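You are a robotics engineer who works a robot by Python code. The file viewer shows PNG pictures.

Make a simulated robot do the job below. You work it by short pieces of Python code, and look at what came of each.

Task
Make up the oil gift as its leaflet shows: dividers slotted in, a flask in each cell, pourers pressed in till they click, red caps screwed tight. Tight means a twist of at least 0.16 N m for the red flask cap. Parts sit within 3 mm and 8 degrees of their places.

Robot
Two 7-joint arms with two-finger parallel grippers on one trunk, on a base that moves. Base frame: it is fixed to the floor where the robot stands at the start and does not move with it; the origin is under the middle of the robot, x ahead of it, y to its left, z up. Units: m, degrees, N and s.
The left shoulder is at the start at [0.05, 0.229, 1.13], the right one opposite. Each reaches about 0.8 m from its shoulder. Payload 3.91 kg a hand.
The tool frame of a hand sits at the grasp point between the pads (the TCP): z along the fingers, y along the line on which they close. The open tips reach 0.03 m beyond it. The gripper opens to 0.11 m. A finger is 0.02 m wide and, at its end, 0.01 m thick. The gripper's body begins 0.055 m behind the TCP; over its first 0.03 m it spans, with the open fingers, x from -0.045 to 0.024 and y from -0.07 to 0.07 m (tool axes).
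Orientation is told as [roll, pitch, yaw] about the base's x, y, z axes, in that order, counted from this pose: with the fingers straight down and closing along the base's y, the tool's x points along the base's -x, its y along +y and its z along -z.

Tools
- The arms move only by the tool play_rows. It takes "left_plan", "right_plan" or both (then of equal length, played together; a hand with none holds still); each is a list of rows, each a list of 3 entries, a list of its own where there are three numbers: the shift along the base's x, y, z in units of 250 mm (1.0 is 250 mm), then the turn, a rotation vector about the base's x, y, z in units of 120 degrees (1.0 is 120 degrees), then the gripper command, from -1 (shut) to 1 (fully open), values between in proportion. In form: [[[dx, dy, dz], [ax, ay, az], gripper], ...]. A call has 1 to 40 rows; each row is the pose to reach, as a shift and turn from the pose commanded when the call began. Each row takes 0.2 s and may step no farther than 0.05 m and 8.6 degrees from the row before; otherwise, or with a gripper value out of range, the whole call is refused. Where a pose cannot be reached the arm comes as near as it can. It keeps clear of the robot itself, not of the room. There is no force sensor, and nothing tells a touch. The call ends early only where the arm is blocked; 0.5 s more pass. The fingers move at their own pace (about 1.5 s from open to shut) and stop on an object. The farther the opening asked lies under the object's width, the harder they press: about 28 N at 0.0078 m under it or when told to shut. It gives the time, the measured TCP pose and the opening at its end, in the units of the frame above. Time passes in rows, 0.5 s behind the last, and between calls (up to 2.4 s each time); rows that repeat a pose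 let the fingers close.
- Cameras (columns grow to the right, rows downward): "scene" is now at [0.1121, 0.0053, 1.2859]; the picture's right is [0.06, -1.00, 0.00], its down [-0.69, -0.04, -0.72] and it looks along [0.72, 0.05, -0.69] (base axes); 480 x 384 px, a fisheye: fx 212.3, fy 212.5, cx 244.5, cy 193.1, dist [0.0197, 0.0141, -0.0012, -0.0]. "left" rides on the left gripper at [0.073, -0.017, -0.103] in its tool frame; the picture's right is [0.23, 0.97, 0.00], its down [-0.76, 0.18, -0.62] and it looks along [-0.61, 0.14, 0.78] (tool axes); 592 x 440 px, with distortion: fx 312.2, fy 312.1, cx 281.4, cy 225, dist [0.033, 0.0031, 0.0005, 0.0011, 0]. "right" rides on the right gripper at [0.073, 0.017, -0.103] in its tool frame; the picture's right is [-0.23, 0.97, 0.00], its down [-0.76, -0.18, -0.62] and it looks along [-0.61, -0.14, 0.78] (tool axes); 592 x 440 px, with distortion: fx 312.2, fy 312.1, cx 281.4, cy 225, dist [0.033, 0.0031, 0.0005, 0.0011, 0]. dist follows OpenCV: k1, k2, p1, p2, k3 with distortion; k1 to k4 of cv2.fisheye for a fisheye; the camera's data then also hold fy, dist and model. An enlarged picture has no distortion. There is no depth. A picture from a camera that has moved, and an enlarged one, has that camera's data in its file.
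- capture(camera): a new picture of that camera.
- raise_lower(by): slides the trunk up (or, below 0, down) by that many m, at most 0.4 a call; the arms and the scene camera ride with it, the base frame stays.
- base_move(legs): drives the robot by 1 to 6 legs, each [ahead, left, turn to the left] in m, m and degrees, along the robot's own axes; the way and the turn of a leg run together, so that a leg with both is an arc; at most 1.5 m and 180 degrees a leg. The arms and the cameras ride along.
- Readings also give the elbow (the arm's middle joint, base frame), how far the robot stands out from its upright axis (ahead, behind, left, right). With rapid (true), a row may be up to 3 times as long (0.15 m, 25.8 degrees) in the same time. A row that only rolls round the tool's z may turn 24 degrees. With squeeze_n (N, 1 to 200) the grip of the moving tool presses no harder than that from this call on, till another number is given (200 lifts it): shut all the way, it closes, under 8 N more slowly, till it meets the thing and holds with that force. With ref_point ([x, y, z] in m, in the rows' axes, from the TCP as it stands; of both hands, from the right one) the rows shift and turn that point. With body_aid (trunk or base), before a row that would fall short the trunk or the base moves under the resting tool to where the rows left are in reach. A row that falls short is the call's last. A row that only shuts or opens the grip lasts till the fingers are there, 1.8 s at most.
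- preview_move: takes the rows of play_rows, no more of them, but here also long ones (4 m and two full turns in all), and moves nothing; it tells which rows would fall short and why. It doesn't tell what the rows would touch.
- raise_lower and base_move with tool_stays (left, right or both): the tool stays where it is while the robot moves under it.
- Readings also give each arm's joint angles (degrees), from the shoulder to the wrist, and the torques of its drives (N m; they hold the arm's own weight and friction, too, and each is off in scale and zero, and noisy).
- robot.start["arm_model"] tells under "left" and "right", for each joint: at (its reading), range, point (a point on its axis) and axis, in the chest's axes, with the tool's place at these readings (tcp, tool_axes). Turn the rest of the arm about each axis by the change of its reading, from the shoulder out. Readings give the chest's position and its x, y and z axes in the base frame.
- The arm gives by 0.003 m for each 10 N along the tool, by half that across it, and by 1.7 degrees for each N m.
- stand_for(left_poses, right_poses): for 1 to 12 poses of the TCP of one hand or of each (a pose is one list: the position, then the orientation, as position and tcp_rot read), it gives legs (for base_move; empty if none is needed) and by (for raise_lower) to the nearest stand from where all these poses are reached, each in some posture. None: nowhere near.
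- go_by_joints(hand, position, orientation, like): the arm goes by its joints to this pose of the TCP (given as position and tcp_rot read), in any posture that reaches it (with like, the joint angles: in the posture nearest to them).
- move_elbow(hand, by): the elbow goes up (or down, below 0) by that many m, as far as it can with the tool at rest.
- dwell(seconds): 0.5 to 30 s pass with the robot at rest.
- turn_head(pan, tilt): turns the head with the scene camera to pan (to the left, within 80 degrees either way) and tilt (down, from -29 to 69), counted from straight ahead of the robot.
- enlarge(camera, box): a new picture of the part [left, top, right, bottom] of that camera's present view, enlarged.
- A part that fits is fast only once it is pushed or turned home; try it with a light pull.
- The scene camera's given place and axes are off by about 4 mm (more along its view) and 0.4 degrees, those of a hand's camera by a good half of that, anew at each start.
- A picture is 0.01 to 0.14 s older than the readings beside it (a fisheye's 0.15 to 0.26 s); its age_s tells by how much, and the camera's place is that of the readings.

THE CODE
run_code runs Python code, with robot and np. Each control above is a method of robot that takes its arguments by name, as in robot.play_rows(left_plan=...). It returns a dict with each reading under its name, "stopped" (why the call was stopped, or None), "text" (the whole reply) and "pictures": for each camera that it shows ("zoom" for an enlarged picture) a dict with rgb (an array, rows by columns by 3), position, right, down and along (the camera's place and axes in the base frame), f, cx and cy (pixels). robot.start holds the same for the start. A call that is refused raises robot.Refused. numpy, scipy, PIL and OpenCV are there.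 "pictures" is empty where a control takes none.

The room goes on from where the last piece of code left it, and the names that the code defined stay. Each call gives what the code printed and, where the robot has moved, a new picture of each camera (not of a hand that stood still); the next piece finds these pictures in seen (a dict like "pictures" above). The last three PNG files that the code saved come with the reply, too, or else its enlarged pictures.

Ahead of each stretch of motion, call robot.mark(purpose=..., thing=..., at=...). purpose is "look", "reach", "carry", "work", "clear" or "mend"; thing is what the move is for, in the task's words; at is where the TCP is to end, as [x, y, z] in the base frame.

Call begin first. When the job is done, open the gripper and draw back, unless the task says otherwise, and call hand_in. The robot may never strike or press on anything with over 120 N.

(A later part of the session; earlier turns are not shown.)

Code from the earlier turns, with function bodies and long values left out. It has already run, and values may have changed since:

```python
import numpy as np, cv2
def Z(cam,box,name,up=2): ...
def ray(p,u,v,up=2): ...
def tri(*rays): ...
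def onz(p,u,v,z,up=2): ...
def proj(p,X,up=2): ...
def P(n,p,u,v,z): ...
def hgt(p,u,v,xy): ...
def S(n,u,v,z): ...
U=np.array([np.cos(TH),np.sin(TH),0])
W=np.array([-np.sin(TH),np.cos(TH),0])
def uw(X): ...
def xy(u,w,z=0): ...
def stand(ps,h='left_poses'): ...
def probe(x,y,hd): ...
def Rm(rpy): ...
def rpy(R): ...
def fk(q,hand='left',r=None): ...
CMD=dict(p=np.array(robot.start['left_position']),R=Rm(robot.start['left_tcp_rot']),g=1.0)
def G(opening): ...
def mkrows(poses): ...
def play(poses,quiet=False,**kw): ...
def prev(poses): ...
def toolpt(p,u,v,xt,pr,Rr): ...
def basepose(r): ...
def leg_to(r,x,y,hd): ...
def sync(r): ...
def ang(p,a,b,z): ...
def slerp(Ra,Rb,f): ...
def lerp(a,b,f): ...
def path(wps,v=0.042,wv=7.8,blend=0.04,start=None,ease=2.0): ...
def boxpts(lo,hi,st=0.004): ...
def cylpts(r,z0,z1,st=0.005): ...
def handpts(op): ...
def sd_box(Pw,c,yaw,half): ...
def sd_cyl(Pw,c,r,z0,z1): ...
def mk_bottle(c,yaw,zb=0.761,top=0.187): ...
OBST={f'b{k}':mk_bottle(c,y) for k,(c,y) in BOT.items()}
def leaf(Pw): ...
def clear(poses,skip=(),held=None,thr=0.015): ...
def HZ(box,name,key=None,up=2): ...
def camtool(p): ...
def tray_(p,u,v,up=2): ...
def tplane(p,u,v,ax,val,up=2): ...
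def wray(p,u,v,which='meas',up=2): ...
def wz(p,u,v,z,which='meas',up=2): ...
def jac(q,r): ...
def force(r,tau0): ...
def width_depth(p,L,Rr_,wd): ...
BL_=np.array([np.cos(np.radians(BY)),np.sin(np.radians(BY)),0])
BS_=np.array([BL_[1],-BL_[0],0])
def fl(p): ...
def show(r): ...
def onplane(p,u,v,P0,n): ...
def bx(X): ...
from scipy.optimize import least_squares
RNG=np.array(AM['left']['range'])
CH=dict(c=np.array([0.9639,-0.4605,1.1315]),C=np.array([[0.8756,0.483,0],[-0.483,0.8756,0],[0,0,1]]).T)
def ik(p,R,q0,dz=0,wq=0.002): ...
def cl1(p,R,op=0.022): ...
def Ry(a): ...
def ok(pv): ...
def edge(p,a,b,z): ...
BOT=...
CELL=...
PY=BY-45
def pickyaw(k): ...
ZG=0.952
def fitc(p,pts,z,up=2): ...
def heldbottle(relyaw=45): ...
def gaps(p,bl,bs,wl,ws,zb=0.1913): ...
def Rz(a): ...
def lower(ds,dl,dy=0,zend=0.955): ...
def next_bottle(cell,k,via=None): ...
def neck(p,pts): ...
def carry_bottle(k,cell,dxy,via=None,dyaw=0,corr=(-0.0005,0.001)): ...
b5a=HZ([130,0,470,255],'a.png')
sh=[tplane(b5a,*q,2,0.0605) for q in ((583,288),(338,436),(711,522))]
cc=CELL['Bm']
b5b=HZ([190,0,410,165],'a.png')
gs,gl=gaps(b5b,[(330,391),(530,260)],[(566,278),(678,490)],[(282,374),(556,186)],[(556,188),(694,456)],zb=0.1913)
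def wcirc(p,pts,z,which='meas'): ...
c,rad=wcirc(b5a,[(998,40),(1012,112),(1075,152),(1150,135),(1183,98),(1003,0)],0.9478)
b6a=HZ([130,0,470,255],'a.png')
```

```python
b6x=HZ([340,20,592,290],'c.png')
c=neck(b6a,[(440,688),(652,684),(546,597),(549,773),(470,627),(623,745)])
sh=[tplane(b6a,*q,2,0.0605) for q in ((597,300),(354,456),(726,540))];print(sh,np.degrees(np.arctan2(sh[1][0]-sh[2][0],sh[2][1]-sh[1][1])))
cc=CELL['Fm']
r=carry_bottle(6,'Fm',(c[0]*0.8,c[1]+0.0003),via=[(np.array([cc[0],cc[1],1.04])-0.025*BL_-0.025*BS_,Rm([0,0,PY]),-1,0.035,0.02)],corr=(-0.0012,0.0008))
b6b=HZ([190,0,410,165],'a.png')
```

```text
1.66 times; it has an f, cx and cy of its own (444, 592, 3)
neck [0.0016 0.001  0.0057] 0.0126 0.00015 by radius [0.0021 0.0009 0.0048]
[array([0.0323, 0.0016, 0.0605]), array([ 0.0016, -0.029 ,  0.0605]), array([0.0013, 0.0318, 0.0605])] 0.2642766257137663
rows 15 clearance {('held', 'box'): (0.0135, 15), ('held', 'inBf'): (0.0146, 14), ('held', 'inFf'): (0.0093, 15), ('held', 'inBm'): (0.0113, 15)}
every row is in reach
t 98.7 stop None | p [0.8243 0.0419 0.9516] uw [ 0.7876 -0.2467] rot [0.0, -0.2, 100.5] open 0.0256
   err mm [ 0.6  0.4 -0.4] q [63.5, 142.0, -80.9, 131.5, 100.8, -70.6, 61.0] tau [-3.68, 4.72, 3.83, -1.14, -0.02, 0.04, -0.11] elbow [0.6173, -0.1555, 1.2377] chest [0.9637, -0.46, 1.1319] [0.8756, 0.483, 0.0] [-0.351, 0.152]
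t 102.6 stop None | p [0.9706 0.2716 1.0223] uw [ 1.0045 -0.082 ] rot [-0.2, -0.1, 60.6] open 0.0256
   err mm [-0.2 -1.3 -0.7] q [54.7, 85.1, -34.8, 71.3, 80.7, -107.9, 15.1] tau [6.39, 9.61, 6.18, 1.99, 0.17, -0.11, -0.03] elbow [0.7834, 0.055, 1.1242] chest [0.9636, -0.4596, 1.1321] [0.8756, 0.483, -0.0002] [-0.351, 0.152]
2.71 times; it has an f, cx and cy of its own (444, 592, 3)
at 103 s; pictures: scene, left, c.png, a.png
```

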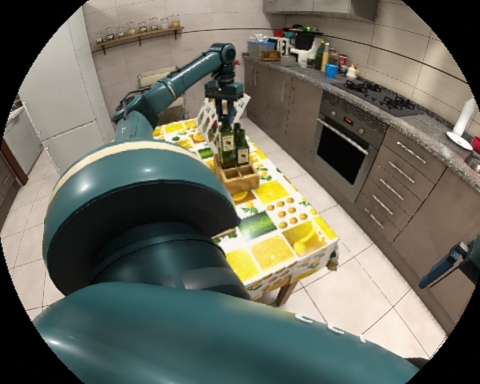

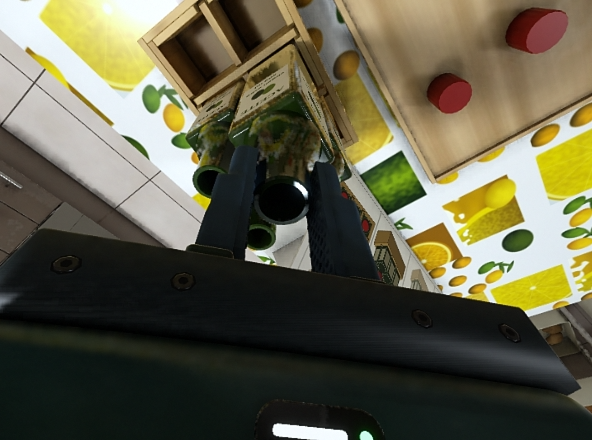

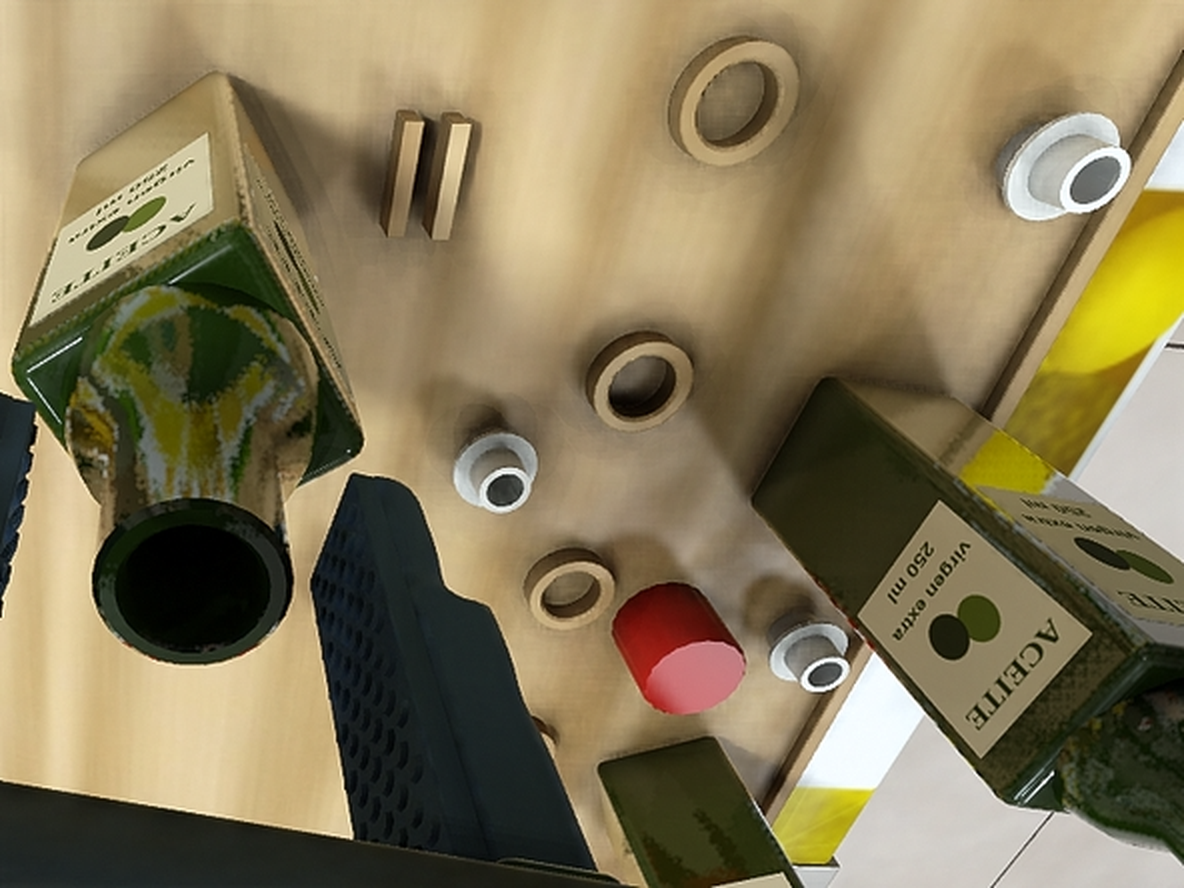

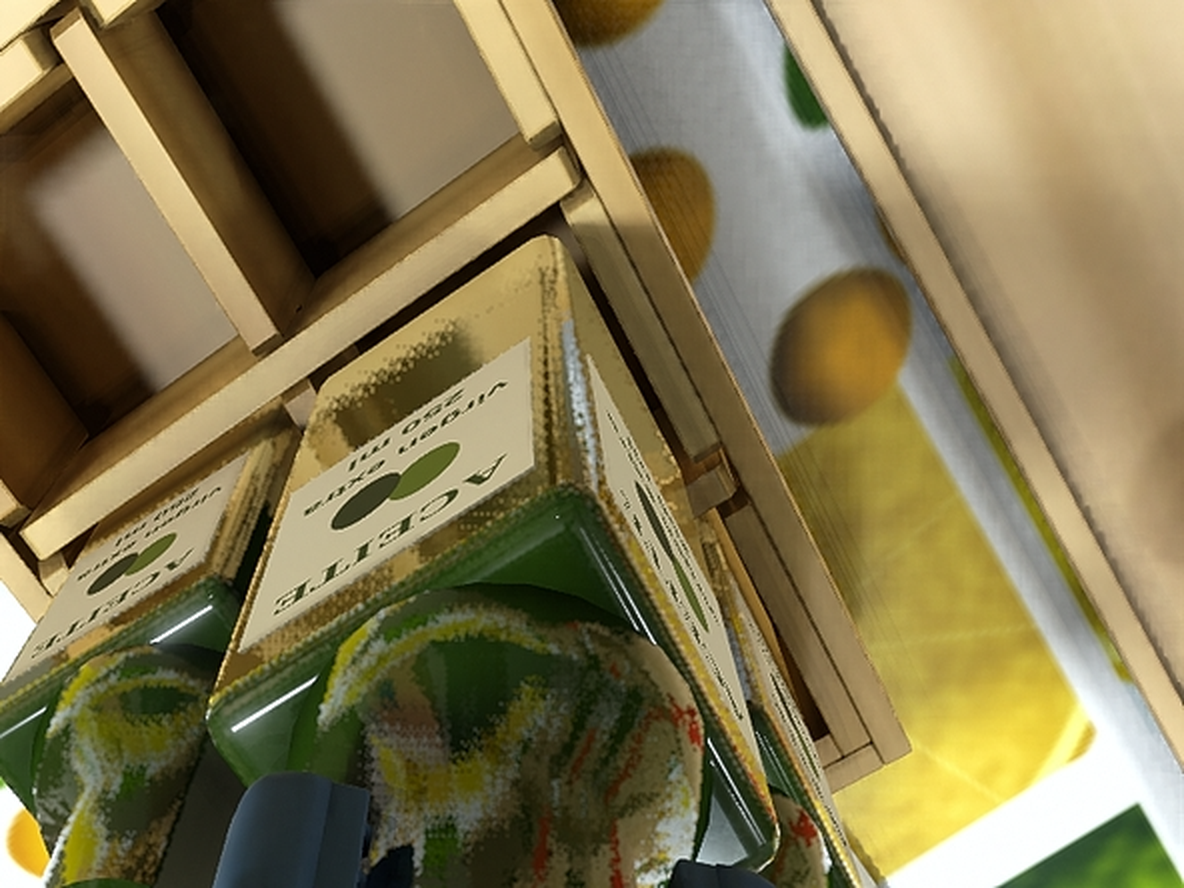

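```python
gs,gl=gaps(b6b,[(330,376),(532,238)],[(564,253),(684,483)],[(300,383),(560,200)],[(563,207),(690,455)],zb=0.1908)
assert abs(gs-0.0028)<0.003 and abs(gl-0.0028)<0.003
r=lower(0.0028-gs,0.0028-gl,0,zend=0.954)
b6c=HZ([130,0,470,255],'b.png')
print('b2 corners',uw(wz(b6x,829,376,0.761)),uw(wz(b6x,752,498,0.761)),uw(wz(b6x,955,395,0.761)),'b1',uw(wz(b6x,598,767,0.761)),uw(wz(b6x,714,737,0.761)))
for n,q,z in (('pa',(1094,180),.785),('pc',(504,490),.785),('pb',(824,675),.785),('cE',(696,678),.790)): print(n,wz(b6x,*q,z))
```

```text
bottle l [-0.0212 -0.0209] wall l [-0.0211 -0.0212] gap 0.0001 | bottle s [-0.0512 -0.0512] wall s [-0.0535 -0.0535] gap 0.0023 | yaw err -0.6 -0.0
t 104.3 stop None | p [0.9712 0.2749 0.9568] uw [ 1.0063 -0.0791] rot [-0.5, 0.1, 60.7] open 0.0256
   err mm [ 0.7 -0.7  2.8] q [45.2, 87.0, -39.5, 71.2, 86.8, -94.9, 15.0] tau [4.95, 10.41, 4.71, 0.44, -0.68, 0.29, -0.07] elbow [0.7757, 0.0513, 1.1213] chest [0.9642, -0.4604, 1.1312] [0.8756, 0.483, 0.0005] [-0.351, 0.152]
force [-2.4  4.7 -4.4]
1.76 times; it has an f, cx and cy of its own (444, 592, 3)
b2 corners [ 0.5944 -0.2076] [ 0.6006 -0.1662] [ 0.554  -0.2041] b1 [ 0.6127 -0.0453] [ 0.5732 -0.0638]
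pa [ 0.6269 -0.055   0.785 ]
pc [0.7086 0.0735 0.785 ]
pb [0.5696 0.0887 0.785 ]
cE [0.6126 0.1046 0.79  ]
at 104 s; pictures: scene, left, b.png
```

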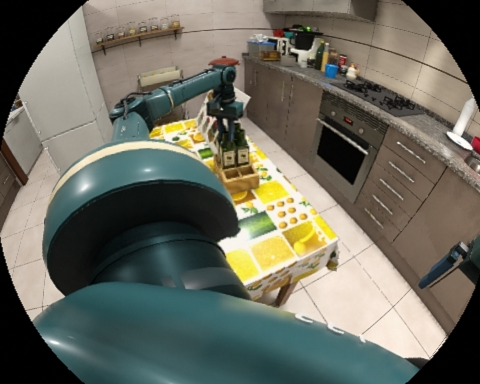

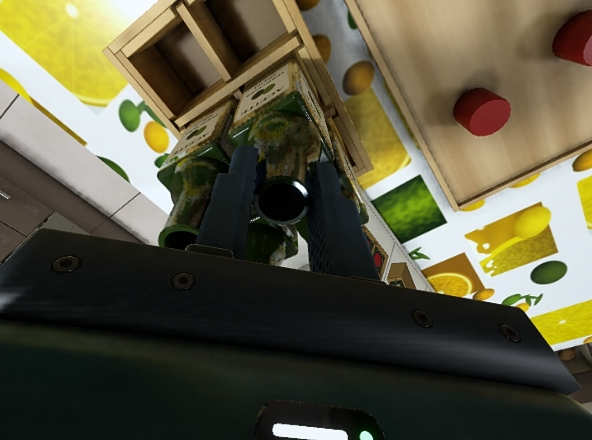

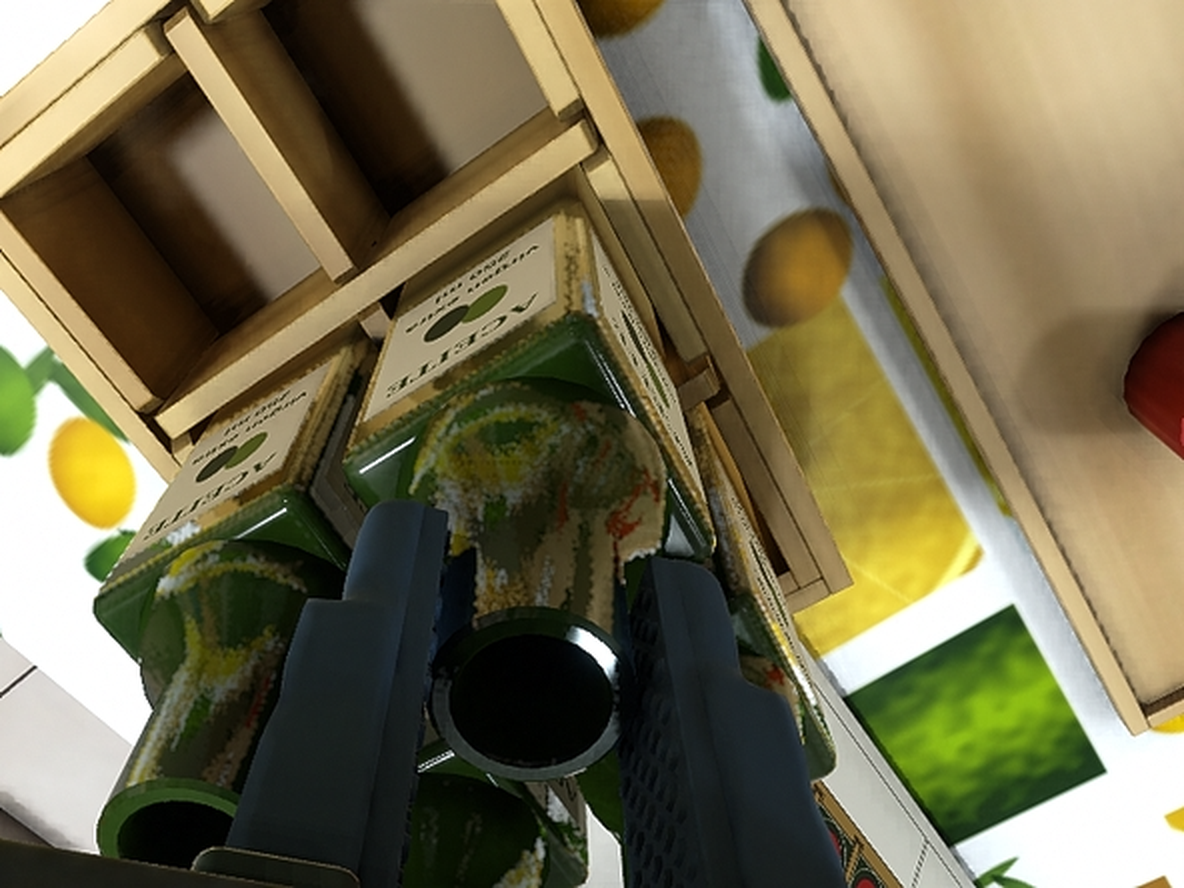

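```python
BOT[2]=(xy(0.5768,-0.184),13.5)
OBST['b2']=mk_bottle(*BOT[2])
r=next_bottle('Fm',1)
b1a=HZ([130,0,470,255],'a.png')
```

```text
rows 18 clearance {('fing', 'b1'): (0.0085, 18), ('fing', 'inFf'): (0.0102, 1), ('fing', 'inBm'): (0.011, 1), ('fing', 'inFm'): (-0.0054, 1)}
every row is in reach
t 109.9 stop None | p [0.5601 0.1686 0.9512] uw [ 0.5838 -0.0362] rot [0.0, -0.2, 89.5] open 0.044
   err mm [-0.5 -0.2 -0.8] q [73.0, 134.5, -93.8, 68.8, 107.1, -79.5, -7.1] tau [-7.06, 3.56, 4.73, -1.71, 0.03, -0.05, -0.05] elbow [0.6164, -0.1232, 1.1906] chest [0.9649, -0.461, 1.1316] [0.8756, 0.483, 0.0] [-0.351, 0.152]
1.76 times; it has an f, cx and cy of its own (444, 592, 3)
at 110 s; pictures: scene, left, a.png
```

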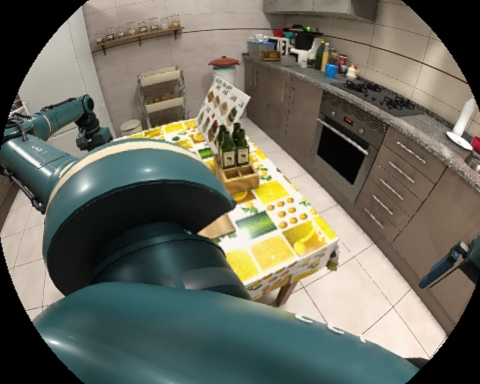

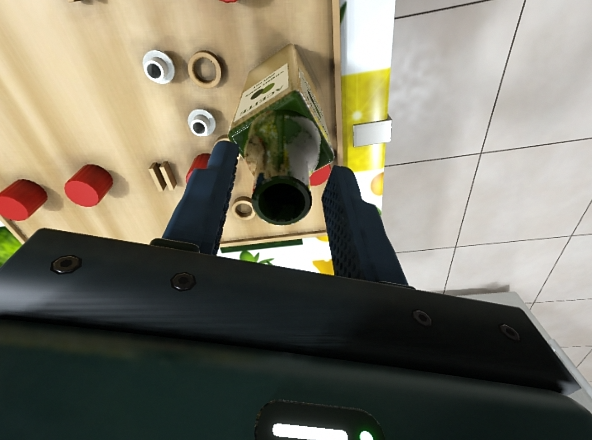

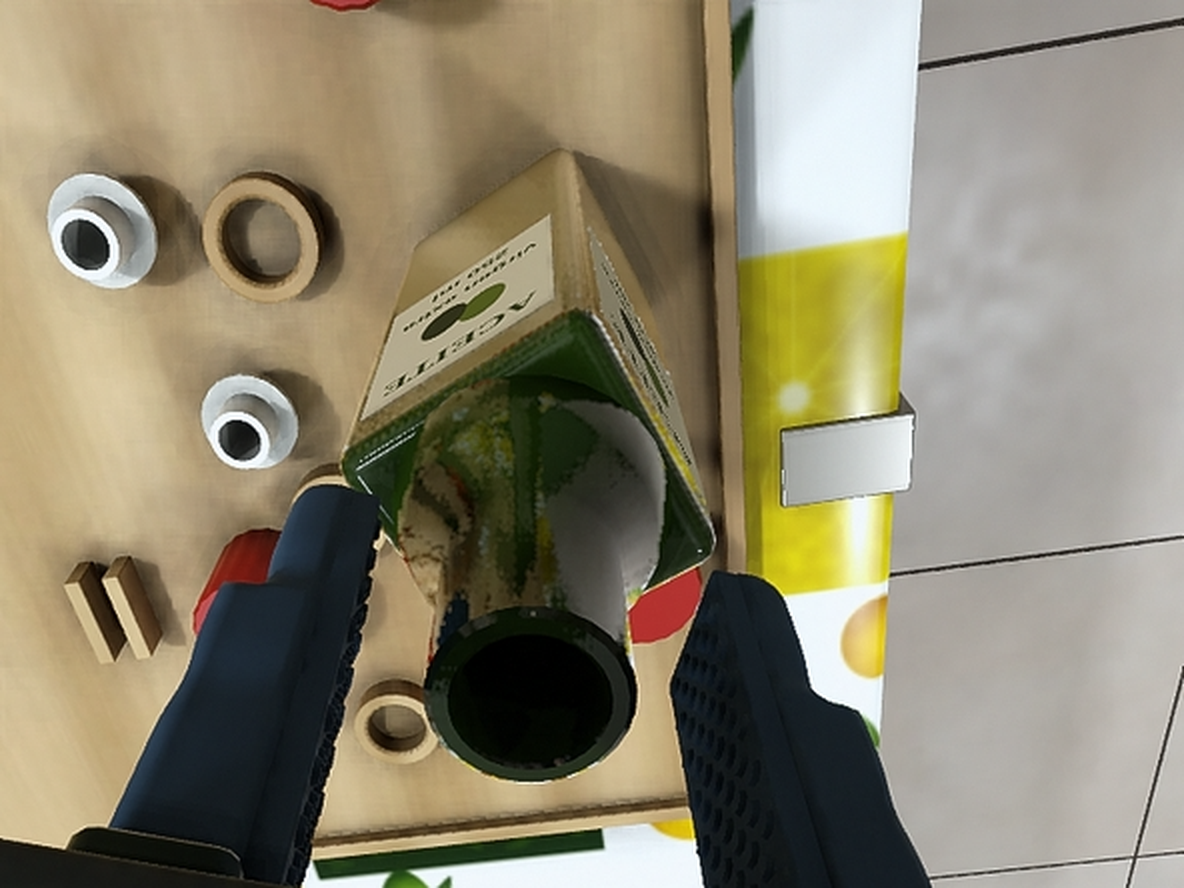

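```python
c=neck(b1a,[(425,697),(637,694),(531,606),(534,782),(455,636),(608,754)])
sh=[tplane(b1a,*q,2,0.059) for q in ((586,310),(342,466),(715,548))];print(sh,np.degrees(np.arctan2(sh[1][0]-sh[2][0],sh[2][1]-sh[1][1])))
print('pf',wz(b1a,86,244,.785),'pe',wz(b1a,239,440,.785))
cc=CELL['Bn']
r=carry_bottle(1,'Bn',(0,0),via=[(np.array([cc[0],cc[1],1.04])-0.025*BL_-0.11*BS_,Rm([0,0,PY]),-1,0.04,0.04),(np.array([cc[0],cc[1],1.04])-0.018*BL_-0.012*BS_,Rm([0,0,PY]),-1,0.035,0.015)],corr=(-0.001,0.001))
b1b=HZ([190,0,410,165],'a.png')
n22=Z('scene',[205,135,275,205],'b.png')
```

```text
neck [ 0.0014 -0.0008  0.0034] 0.01243 0.00018 by radius [ 0.001  -0.0007  0.004 ]
[array([0.031 , 0.0002, 0.059 ]), array([ 0.0002, -0.0305,  0.059 ]), array([0.0002, 0.0301, 0.059 ])] 0.009568572570218216
pf [0.662  0.1769 0.785 ] pe [0.6256 0.2153 0.785 ]
rows 20 clearance {('held', 'box'): (0.0135, 20), ('held', 'inBm'): (0.0091, 20), ('held', 'inFm'): (0.0129, 20)}
every row is in reach
t 110.6 stop None | p [0.5603 0.169  0.9511] uw [ 0.5841 -0.0359] rot [0.0, -0.2, 89.5] open 0.0259
   err mm [-0.3  0.2 -0.9] q [73.0, 134.5, -93.8, 68.8, 107.1, -79.5, -7.0] tau [-7.28, 4.61, 4.66, -1.65, 0.04, -0.12, -0.11] elbow [0.615, -0.1261, 1.188] chest [0.9649, -0.4609, 1.1316] [0.8756, 0.483, 0.0] [-0.351, 0.152]
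t 114.9 stop None | p [1.0382 0.235  1.0225] uw [ 1.0552 -0.1398] rot [0.0, 0.0, 60.5] open 0.0259
   err mm [ 1.3 -0.8 -0.5] q [59.8, 78.0, -36.5, 78.4, 78.5, -112.0, 26.9] tau [8.84, 7.67, 5.98, 1.9, 0.08, -0.09, -0.09] elbow [0.8189, 0.0599, 1.1061] chest [0.9644, -0.4598, 1.1287] [0.8756, 0.483, -0.0002] [-0.351, 0.152]
2.71 times; it has an f, cx and cy of its own (444, 592, 3)
6.64 times; it has an f, cx and cy of its own (480, 480, 3)
at 115 s; pictures: scene, left, a.png, b.png
```

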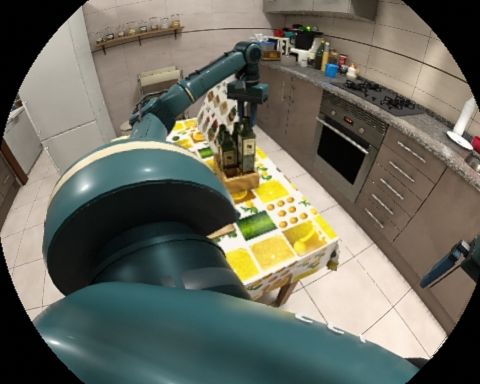

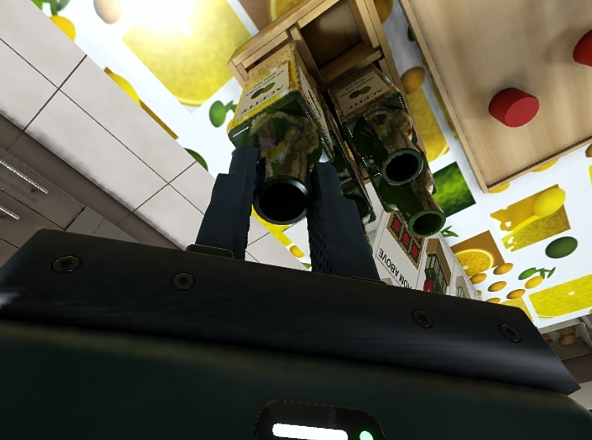

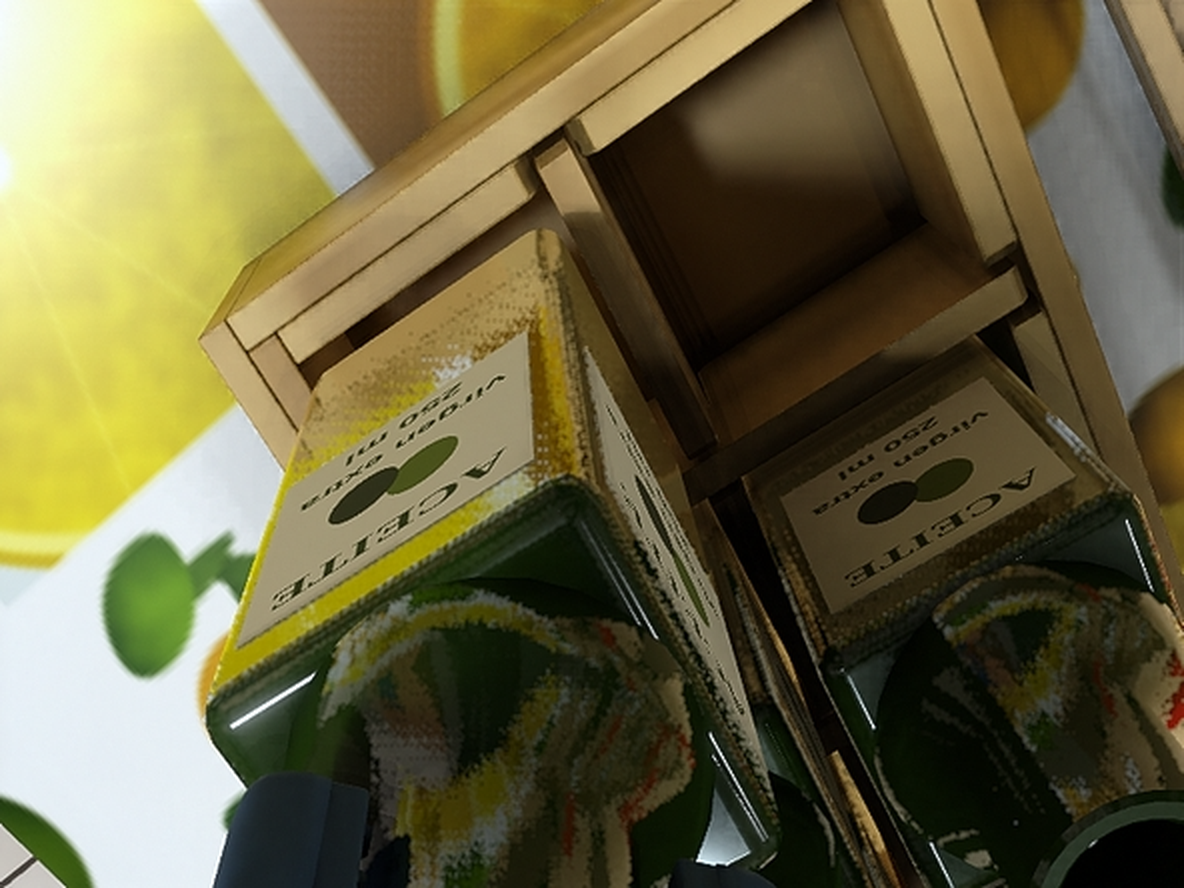

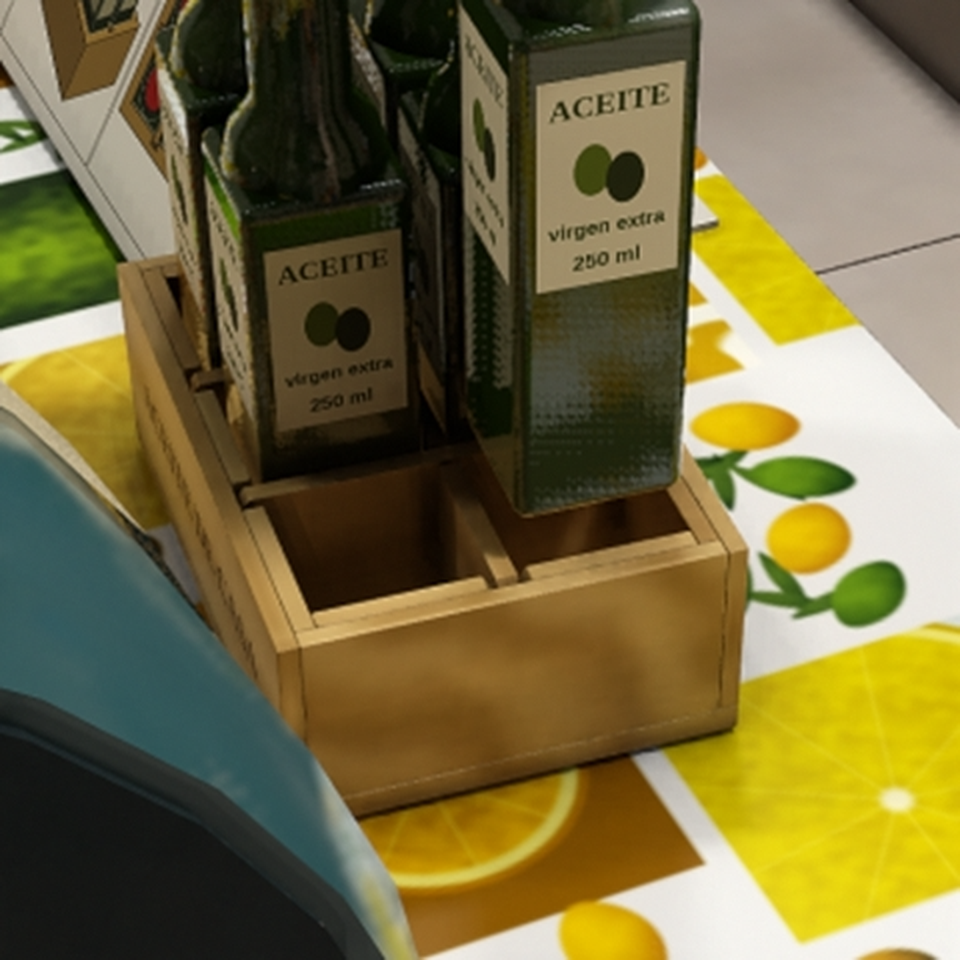

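```python
gs,gl=gaps(b1b,[(326,370),(528,233)],[(562,247),(682,478)],[(297,364),(530,198)],[(540,172),(694,457)],zb=0.1903)
assert abs(gs-0.0028)<0.003 and abs(gl-0.0028)<0.003
r=lower(0.0024-gs,0.0027-gl,0,zend=0.9535)
b1c=HZ([130,0,470,255],'b.png')
```

```text
bottle l [-0.0754 -0.0748] wall l [-0.0768 -0.0769] gap 0.0018 | bottle s [0.0033 0.0034] wall s [0.0017 0.0008] gap 0.0021 | yaw err -1.0 -1.2
t 116.7 stop None | p [1.0373 0.2372 0.9554] uw [ 1.0552 -0.1374] rot [-0.1, 0.1, 60.6] open 0.0259
   err mm [0.4 0.4 1.9] q [49.1, 80.7, -38.9, 79.5, 82.3, -99.2, 27.0] tau [5.93, 9.06, 4.75, 0.7, -0.32, 0.21, -0.11] elbow [0.8011, 0.0563, 1.1024] chest [0.965, -0.4607, 1.1287] [0.8756, 0.4831, 0.0003] [-0.351, 0.152]
force [-1.8  3.2 -5.3]
1.76 times; it has an f, cx and cy of its own (444, 592, 3)
at 117 s; pictures: scene, left, b.png
```

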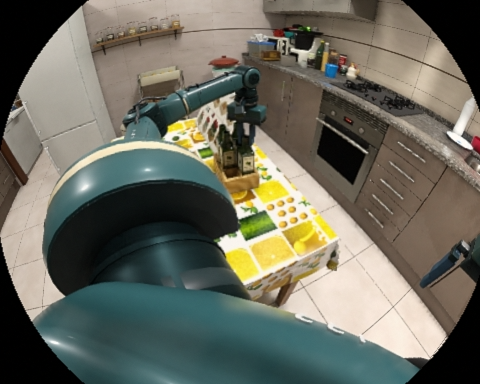

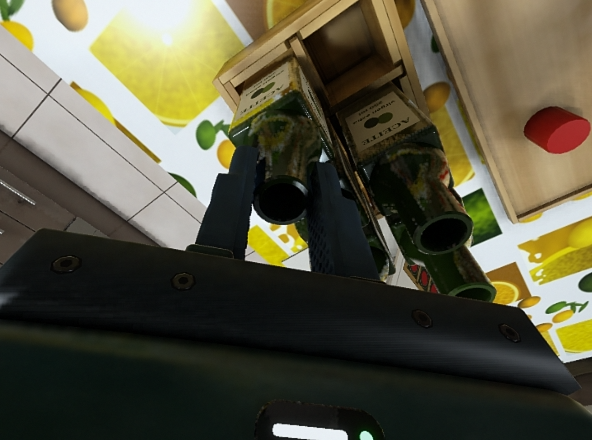

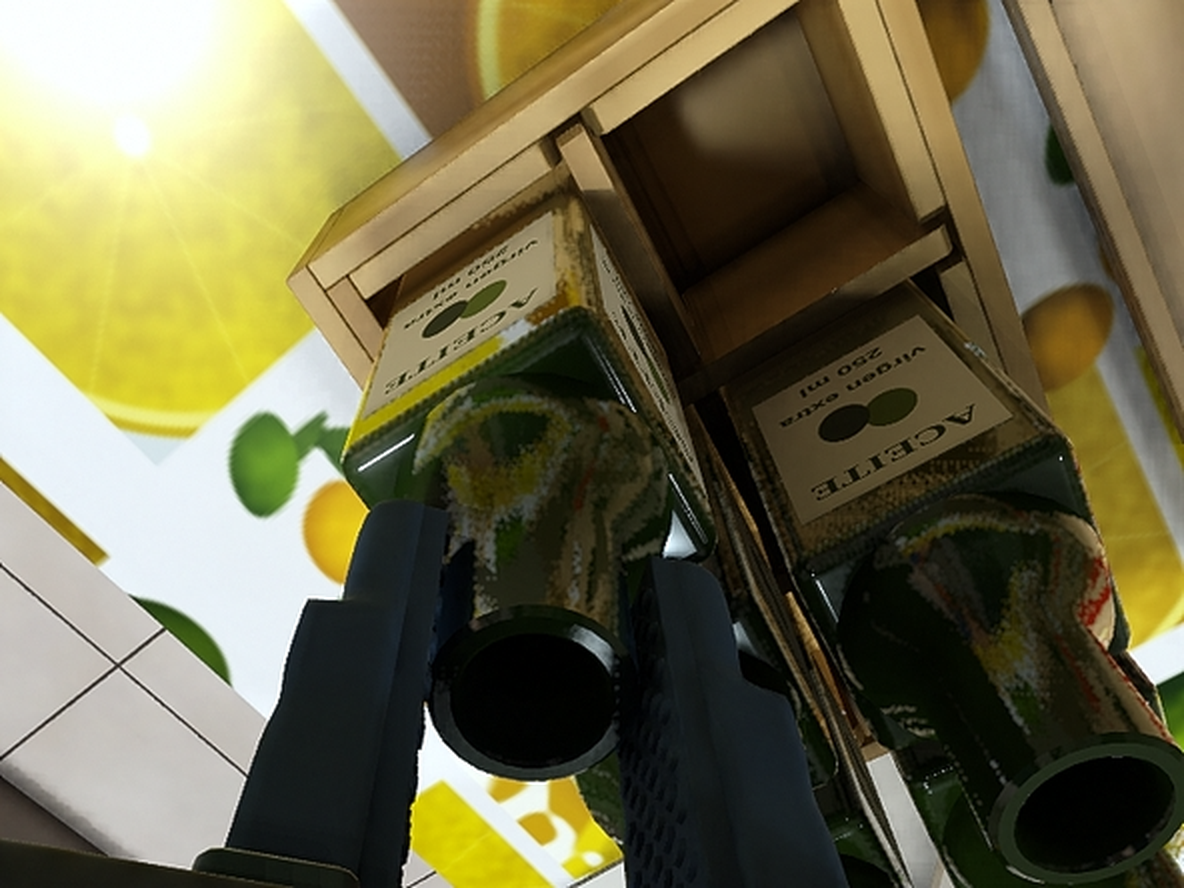

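```python
r=next_bottle('Bn',2)
b2a=HZ([130,0,470,255],'a.png')
```

```text
rows 19 clearance {('fing', 'b2'): (0.0085, 19), ('fing', 'inBm'): (0.0106, 1), ('fing', 'inBn'): (-0.0043, 1)}
left hand would fall short: row 14, 15, 16, 17, 18, 19 (row 14: joint 2, 6 at its end (1 is at the shoulder); short by 0.004 m and 0.0 degrees; another posture of the arm reaches the last pose; with body_aid the robot looks for a place from which the rows are in reach)
1.76 times; it has an f, cx and cy of its own (444, 592, 3)
at 117 s; pictures: scene, a.png
```

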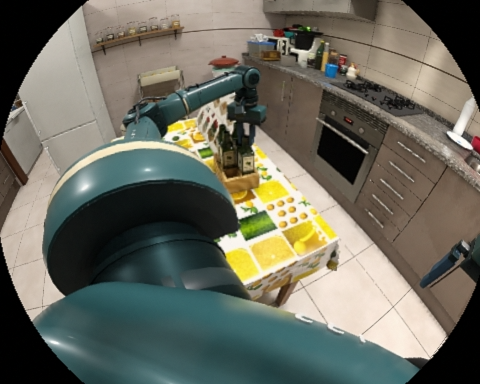

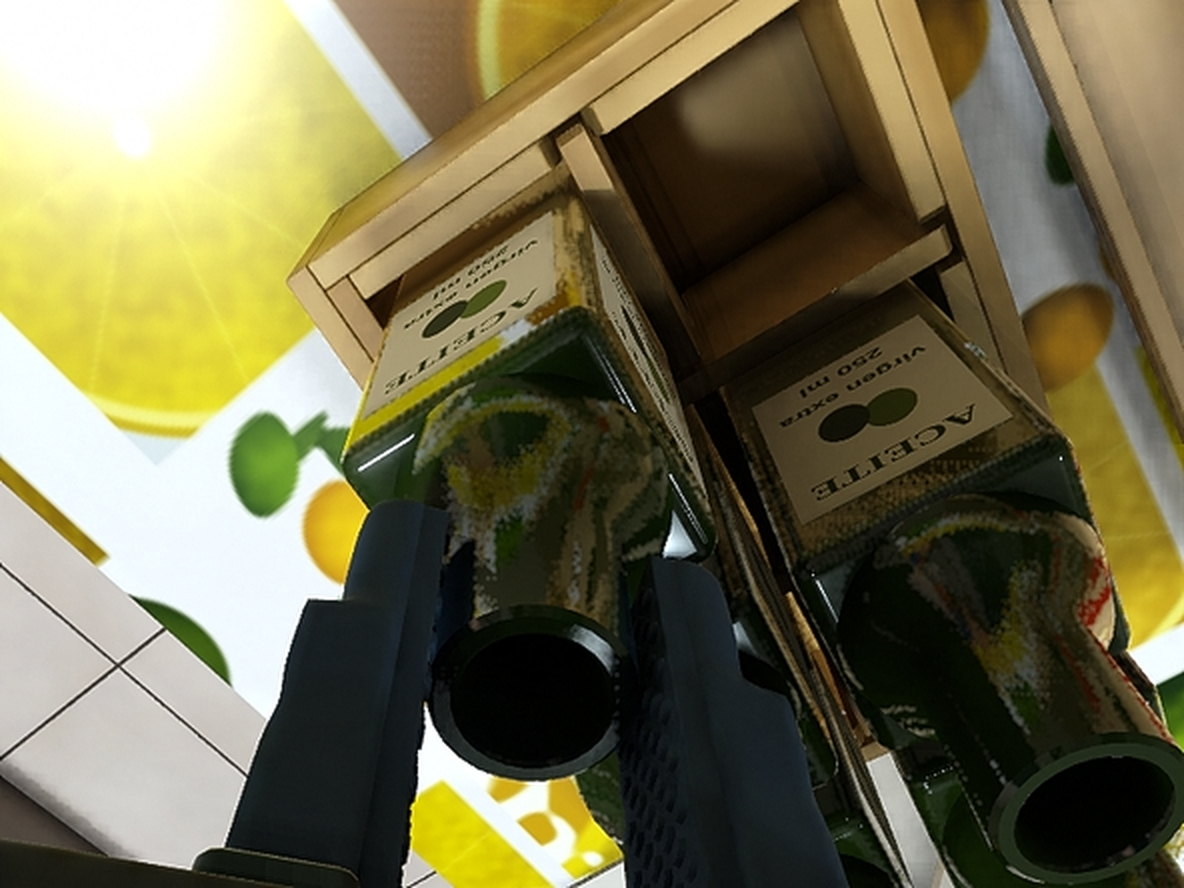

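```python
c=BOT[2][0];Rk=Rm([0,0,pickyaw(2)]);print(pickyaw(2))
for z in (0.952,0.99,1.04):
    for q0 in ([73,134,-94,69,107,-80,-7],[40,135,-70,100,120,-60,-20],[10,125,-60,100,140,-50,-20],[110,145,-90,100,90,-110,-20]):
        q,e,el=ik(np.array([c[0],c[1],z]),Rk,q0); print(z,q,e,uw(el),el[2])
p0=CMD['p'].copy();R_=CMD['R']
s1=(p0,R_,G(0.044))
rel=[s1]+path([(np.array([p0[0],p0[1],0.995]),R_,G(0.046))],start=s1,ease=1.5)
opts={}
for nm,via,zz in (('low',[],0.995),('near',[(xy(0.82,-0.25,1.01),Rk,G(0.046),None,0.08)],1.0),('high',[(xy(0.85,-0.17,1.07),Rk,G(0.046),None,0.08)],1.02),('nearhigh',[(xy(0.85,-0.24,1.06),Rk,G(0.046),None,0.08)],1.01)):
    ps=path([(np.array([p0[0],p0[1],1.01])-0.03*BS_,R_,G(0.046),None,0.02)]+via+[(np.array([c[0],c[1],zz]),Rk,G(0.046),None,0.012),(np.array([c[0],c[1],ZG]),Rk,G(0.044),0.03)],start=rel[-1])
    print(nm); opts[nm]=ps; prev(rel+ps+path([(np.array([c[0],c[1],0.99]),Rk,-1),(xy(0.8,-0.16,1.04),Rk,-1)],start=ps[-1]))
```

```text
58.5
0.952 [  21.  146. -111.  105.  163.  -40.  -64.] 13.4 [ 0.6388 -0.36  ] 1.36
0.952 [  21.  146. -111.  105.  163.  -40.  -64.] 13.4 [ 0.6388 -0.36  ] 1.36
0.952 [  21.  146. -111.  105.  163.  -40.  -64.] 13.4 [ 0.6388 -0.36  ] 1.36
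0.952 [ 102.  146.  -85.   93.   82. -114.  -25.] 55.0 [ 0.4926 -0.3805] 1.084
0.99 [  18.  146. -108.   99.  163.  -51.  -64.] 32.5 [ 0.6493 -0.3575] 1.363
0.99 [  18.  146. -108.   99.  163.  -51.  -64.] 32.5 [ 0.6493 -0.3575] 1.363
0.99 [  18.  146. -108.   99.  163.  -51.  -64.] 32.5 [ 0.6493 -0.3575] 1.363
0.99 [  96.  146.  -80.   93.   87. -114.  -24.] 52.4 [ 0.4891 -0.3814] 1.111
1.04 [  18.  146. -106.   89.  163.  -67.  -64.] 53.1 [ 0.6515 -0.3572] 1.364
1.04 [  88.  146.  -73.   92.   94. -114.  -24.] 51.1 [ 0.4878 -0.382 ] 1.147
1.04 [  18.  146. -106.   89.  163.  -67.  -64.] 53.1 [ 0.6515 -0.3572] 1.364
1.04 [  88.  146.  -73.   92.   94. -114.  -24.] 51.1 [ 0.4878 -0.382 ] 1.147
low
left hand would fall short: row 14, 15, 16, 17, 18, 19, 20, 21, 22 (row 14: joint 2, 6 at its end (1 is at the shoulder); short by 0.022 m and 0.0 degrees; another posture of the arm reaches the last pose; with body_aid the robot looks for a place from which the rows are in reach)
near
left hand would fall short: row 14, 15, 16, 17, 18, 19, 20, 21, 22, 23 (row 14: joint 2, 6 at its end (1 is at the shoulder); short by 0.036 m and 0.0 degrees; another posture of the arm reaches the last pose; with body_aid the robot looks for a place from which the rows are in reach)
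high
left hand would fall short: row 14, 15, 16, 17, 18, 19, 20, 21, 22, 23 (row 14: joint 2, 6 at its end (1 is at the shoulder); short by 0.011 m and 0.0 degrees; another posture of the arm reaches the last pose; with body_aid the robot looks for a place from which the rows are in reach)
nearhigh
left hand would fall short: row 15, 16, 17, 18, 19, 20, 21, 22, 23, 24 (row 15: joint 2, 6 at its end (1 is at the shoulder); short by 0.039 m and 0.0 degrees; another posture of the arm reaches the last pose; with body_aid the robot looks for a place from which the rows are in reach)
at 117 s; pictures: scene
```

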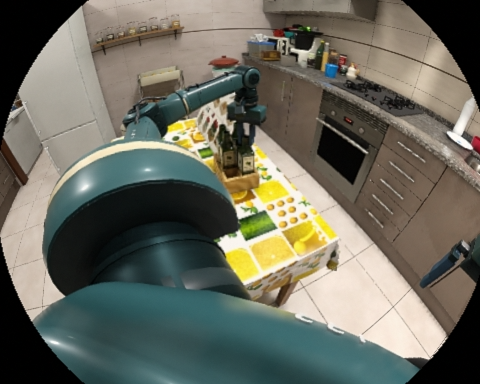

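```python
POUR=dict(a=np.array([0.6269,-0.055,.785]),b=np.array([0.5696,0.0887,.785]),c=np.array([0.7082,0.0738,.785]),d=np.array([0.8985,0.1551,.785]),e=np.array([0.6263,0.2156,.785]),f=np.array([0.6625,0.1775,.785]))
CAP=dict(A=np.array([0.5150,0.2325,.79]),B=np.array([0.6190,0.2697,.79]),C=np.array([0.7368,0.3088,.79]),D=np.array([0.8093,0.3441,.79]),E=np.array([0.6132,0.1047,.79]),F=np.array([0.7958,0.1028,.79]))
def ikw(p,zax,q0,shift=np.zeros(3),margin=2):
    c=CH['c']+shift; pl=CH['C'].T@(p-c); zl=CH['C'].T@zax; q0=np.array(q0,float)
    def f(q):
        P_,Rt_,_=fk(list(q)+[0]); return np.concatenate([(P_-pl)*1000,(Rt_[:,2]-zl)*170,(q-q0)*0.01])
    lo=RNG[:6,0]+margin;hi=RNG[:6,1]-margin
    s=least_squares(f,np.clip(q0,lo+.1,hi-.1),bounds=(lo,hi),xtol=1e-4,ftol=1e-4)
    return s.x.round(0),round(float(np.linalg.norm(f(s.x)[:6])),0)
DN=np.array([0,0,-1.])
tg={'b2':np.array([*BOT[2][0][:2],0.952]),'b2up':np.array([*BOT[2][0][:2],0.99])}
for k in 'abc': tg['p'+k]=POUR[k]+[0,0,0.02]
for k in 'ABE': tg['c'+k]=CAP[k]+[0,0,0.005]
for k in ('Bf','Ff','Bm'): tg[k]=np.array([*CELL[k][:2],1.02])
for du,dw,dz in ((0,0,0),(0,0,-0.04),(0,0,0.05),(-0.03,0.005,0),(-0.06,0,0),(-0.1,0,0),(-0.14,0,0)):
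    print(du,dw,dz,{k:ikw(p,DN,[60,120,-80,80,110,-75] if k[0] in 'bpc' else [70,65,-42,40,62,-101],du*U+dw*W+[0,0,dz])[1] for k,p in tg.items()})
```

```text
0 0 0 {'b2': 18.0, 'b2up': 37.0, 'pa': 0.0, 'pb': 0.0, 'pc': 0.0, 'cA': 7.0, 'cB': 0.0, 'cE': 0.0, 'Bf': 0.0, 'Ff': 0.0, 'Bm': 0.0}
0 0 -0.04 {'b2': 38.0, 'b2up': 57.0, 'pa': 0.0, 'pb': 0.0, 'pc': 0.0, 'cA': 2.0, 'cB': 0.0, 'cE': 0.0, 'Bf': 0.0, 'Ff': 0.0, 'Bm': 0.0}
0 0 0.05 {'b2': 0.0, 'b2up': 12.0, 'pa': 0.0, 'pb': 0.0, 'pc': 0.0, 'cA': 17.0, 'cB': 20.0, 'cE': 0.0, 'Bf': 0.0, 'Ff': 0.0, 'Bm': 0.0}
-0.03 0.005 0 {'b2': 20.0, 'b2up': 41.0, 'pa': 0.0, 'pb': 0.0, 'pc': 0.0, 'cA': 0.0, 'cB': 0.0, 'cE': 0.0, 'Bf': 0.0, 'Ff': 0.0, 'Bm': 0.0}
-0.06 0 0 {'b2': 18.0, 'b2up': 33.0, 'pa': 0.0, 'pb': 0.0, 'pc': 0.0, 'cA': 10.0, 'cB': 0.0, 'cE': 0.0, 'Bf': 8.0, 'Ff': 0.0, 'Bm': 0.0}
-0.1 0 0 {'b2': 19.0, 'b2up': 13.0, 'pa': 0.0, 'pb': 0.0, 'pc': 0.0, 'cA': 2.0, 'cB': 0.0, 'cE': 0.0, 'Bf': 24.0, 'Ff': 6.0, 'Bm': 0.0}
-0.14 0 0 {'b2': 0.0, 'b2up': 0.0, 'pa': 0.0, 'pb': 0.0, 'pc': 0.0, 'cA': 0.0, 'cB': 0.0, 'cE': 0.0, 'Bf': 42.0, 'Ff': 21.0, 'Bm': 14.0}
at 117 s; pictures: none, as the robot has not moved
```

```python
def scan(p,R,dz,seeds=([75,135,-100,95,100,-75,0],[105,140,-110,95,60,-95,0],[45,135,-90,95,135,-55,-30])):
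    out=[]
    for q0 in seeds:
        q,e,el=ik(p,R,q0,dz,wq=0.001)
        if e<1: out.append((q.astype(int).tolist(),float(el[2])))
    return out
Rk=Rm([0,0,58.5])
for dz in (0.08,0.12,0.15):
    for n,p in (('b2',tg['b2']),('b2up',tg['b2up']),('pa',tg['pa'])):
        print(dz,n,scan(p,Rk,dz))
print('pa 0',scan(tg['pa'],Rk,0)); print('pb 0',scan(tg['pb'],Rk,0)); print('cE 0',scan(tg['cE'],Rk,0));print('cA',scan(tg['cA'],Rm([0,0,100]),-0.06,seeds=([80,115,-100,25,100,-75,0],)),scan(tg['cA'],Rm([0,0,100]),-0.1,seeds=([80,115,-100,25,100,-75,0],)))
```

```text
0.08 b2 [([47, 146, -116, 106, 126, -38, -38], 1.373), ([47, 146, -116, 106, 126, -38, -38], 1.373), ([47, 146, -116, 106, 126, -38, -38], 1.373)]
0.08 b2up [([31, 146, -114, 107, 150, -34, -55], 1.418), ([31, 146, -114, 107, 150, -34, -55], 1.418), ([31, 146, -114, 107, 150, -34, -55], 1.418)]
0.08 pa [([75, 146, -143, 108, 82, -29, -10], 1.259), ([75, 146, -143, 108, 82, -29, -10], 1.259), ([42, 115, -145, 108, 87, 10, 12], 1.29)]
0.12 b2 [([62, 146, -120, 104, 110, -42, -28], 1.36), ([62, 146, -120, 104, 110, -42, -28], 1.36), ([51, 141, -122, 104, 123, -33, -36], 1.388)]
0.12 b2up [([48, 146, -116, 106, 125, -38, -37], 1.41), ([48, 146, -116, 106, 125, -38, -37], 1.41), ([48, 146, -116, 106, 125, -38, -37], 1.41)]
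0.12 pa [([26, 97, -141, 102, 101, 25, 11], 1.268)]
0.15 b2 [([71, 146, -123, 101, 101, -45, -25], 1.353), ([71, 146, -123, 101, 101, -45, -25], 1.353), ([53, 137, -126, 101, 123, -29, -35], 1.399)]
0.15 b2up [([59, 146, -119, 104, 112, -41, -30], 1.401), ([59, 146, -119, 104, 112, -41, -30], 1.401), ([50, 142, -121, 104, 123, -34, -36], 1.423)]
0.15 pa [([7, 89, -125, 97, 105, 29, 13], 1.26)]
pa 0 [([53, 146, -132, 117, 104, -22, -22], 1.272), ([53, 146, -132, 117, 104, -22, -22], 1.272), ([45, 140, -133, 117, 120, -14, -33], 1.284)]
pb 0 [([88, 144, -117, 84, 95, -63, -32], 1.131), ([94, 146, -114, 84, 89, -68, -32], 1.107), ([62, 132, -125, 84, 128, -41, -43], 1.214)]
cE 0 [([87, 139, -118, 88, 94, -60, -24], 1.133), ([104, 146, -112, 88, 78, -76, -25], 1.063), ([55, 126, -122, 88, 130, -36, -36], 1.221)]
cA [([114, 108, -121, 13, 96, -81, -23], 1.029)] [([95, 111, -109, 22, 103, -83, -18], 1.017)]
at 117 s; pictures: none, as the robot has not moved
```

```python
c=BOT[2][0]
for AL in (20,25,30):
    Rk=Rm([0,0,58.5])@Ry(AL); gp=np.array([c[0],c[1],0.934])-0.018*Rk[:,2]
    Rc=Rm([0,0,PY-90])@Ry(AL); cp=np.array([*CELL['Fn'][:2],0.938])-0.018*Rc[:,2]
    ps=path([(np.array([p0[0],p0[1],1.01])-0.03*BS_,R_,G(0.046),None,0.02),(gp-0.06*Rk[:,2],Rk,G(0.046),None,0.02),(gp,Rk,G(0.044),0.03)],start=rel[-1])
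    ps2=path([(gp+[0,0,0.035],Rk,-1,0.03,0.02),(xy(0.9,-0.17,1.04),Rc,-1,None,0.05),(cp+[0,0,0.07],Rc,-1),(cp,Rc,-1)],start=ps[-1])
    allp=rel+ps+ps2
    print(AL,len(rel+ps),len(allp)); print(robot.preview_move(left_plan=mkrows(allp[1::2]))['text'])
pa=POUR['a']
for yaw in (60,100):
  for via in ([],[(xy(0.8,-0.22,0.90),Rm([0,0,yaw]),G(0.03),None,0.08)],[(xy(0.75,-0.27,0.86),Rm([0,0,yaw]),G(0.03),None,0.08)]):
    ps=path([(xy(0.93,-0.15,1.01),R_,G(0.046),None,0.02)]+via+[(pa+[0,0,0.06],Rm([0,0,yaw]),G(0.03),None,0.02),(pa+[0,0,0.02],Rm([0,0,yaw]),G(0.03))],start=rel[-1])
    print('pa',yaw,len(via),len(rel+ps)); prev(rel+ps)
```

```text
20 18 36
left hand would fall short: row 8, 9, 10 (row 8: joint 2, 6 at its end (1 is at the shoulder); short by 0.005 m and 0.0 degrees; another posture of the arm reaches the last pose; with body_aid the robot looks for a place from which the rows are in reach)
25 18 36
every row is in reach
30 18 36
every row is in reach
pa 60 0 19
every row is in reach
pa 60 1 19
every row is in reach
pa 60 1 20
every row is in reach
pa 100 0 19
every row is in reach
pa 100 1 20
every row is in reach
pa 100 1 20
every row is in reach
at 117 s; pictures: scene
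```

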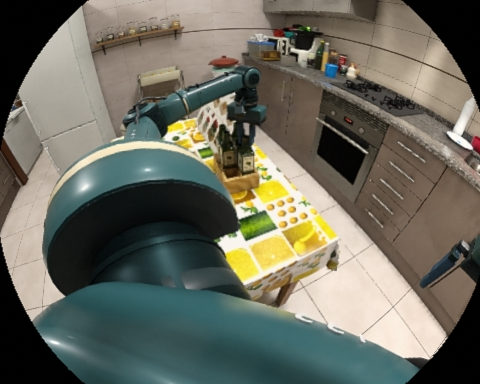

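```python
AL=27
Rk=Rm([0,0,58.5])@Ry(AL); gp=np.array([c[0],c[1],0.937])-0.018*Rk[:,2]
ps=path([(np.array([p0[0],p0[1],1.012])-0.04*BS_,R_,G(0.046),None,0.02),(gp-0.065*Rk[:,2],Rk,G(0.046),None,0.025),(gp,Rk,G(0.044),0.03)],start=rel[-1])
clear(rel+ps,skip=('box',),thr=0.02);pv=prev(rel+ps)
if ok(pv):
    robot.mark(purpose='clear',thing='flask',at=fl(rel[-1][0])); r=play(rel,quiet=True)
    robot.mark(purpose='reach',thing='flask',at=fl(gp)); r=play(ps)
    b2a=HZ([130,0,470,255],'a.png')
    n23=Z('scene',[200,112,274,196],'b.png')
```

```text
rows 18 clearance {('fing', 'b2'): (0.0085, 18), ('fing', 'inBm'): (0.0106, 1), ('fing', 'inBn'): (-0.0043, 1)}
every row is in reach
t 121.8 stop None | p [0.609  0.0337 0.9517] uw [ 0.5829 -0.1797] rot [0.0, 27.3, 58.6] open 0.0438
   err mm [-0.1 -0.8 -1.3] q [59.1, 143.9, -95.5, 100.2, 103.1, -88.8, -18.3] tau [-6.67, 6.35, 4.22, -1.55, -0.09, -0.5, -0.02] elbow [0.6238, -0.1617, 1.2516] chest [0.965, -0.4603, 1.1285] [0.8756, 0.483, 0.0] [-0.351, 0.152]
1.76 times; it has an f, cx and cy of its own (444, 592, 3)
5.39 times; it has an f, cx and cy of its own (480, 480, 3)
at 122 s; pictures: scene, left, a.png, b.png
```

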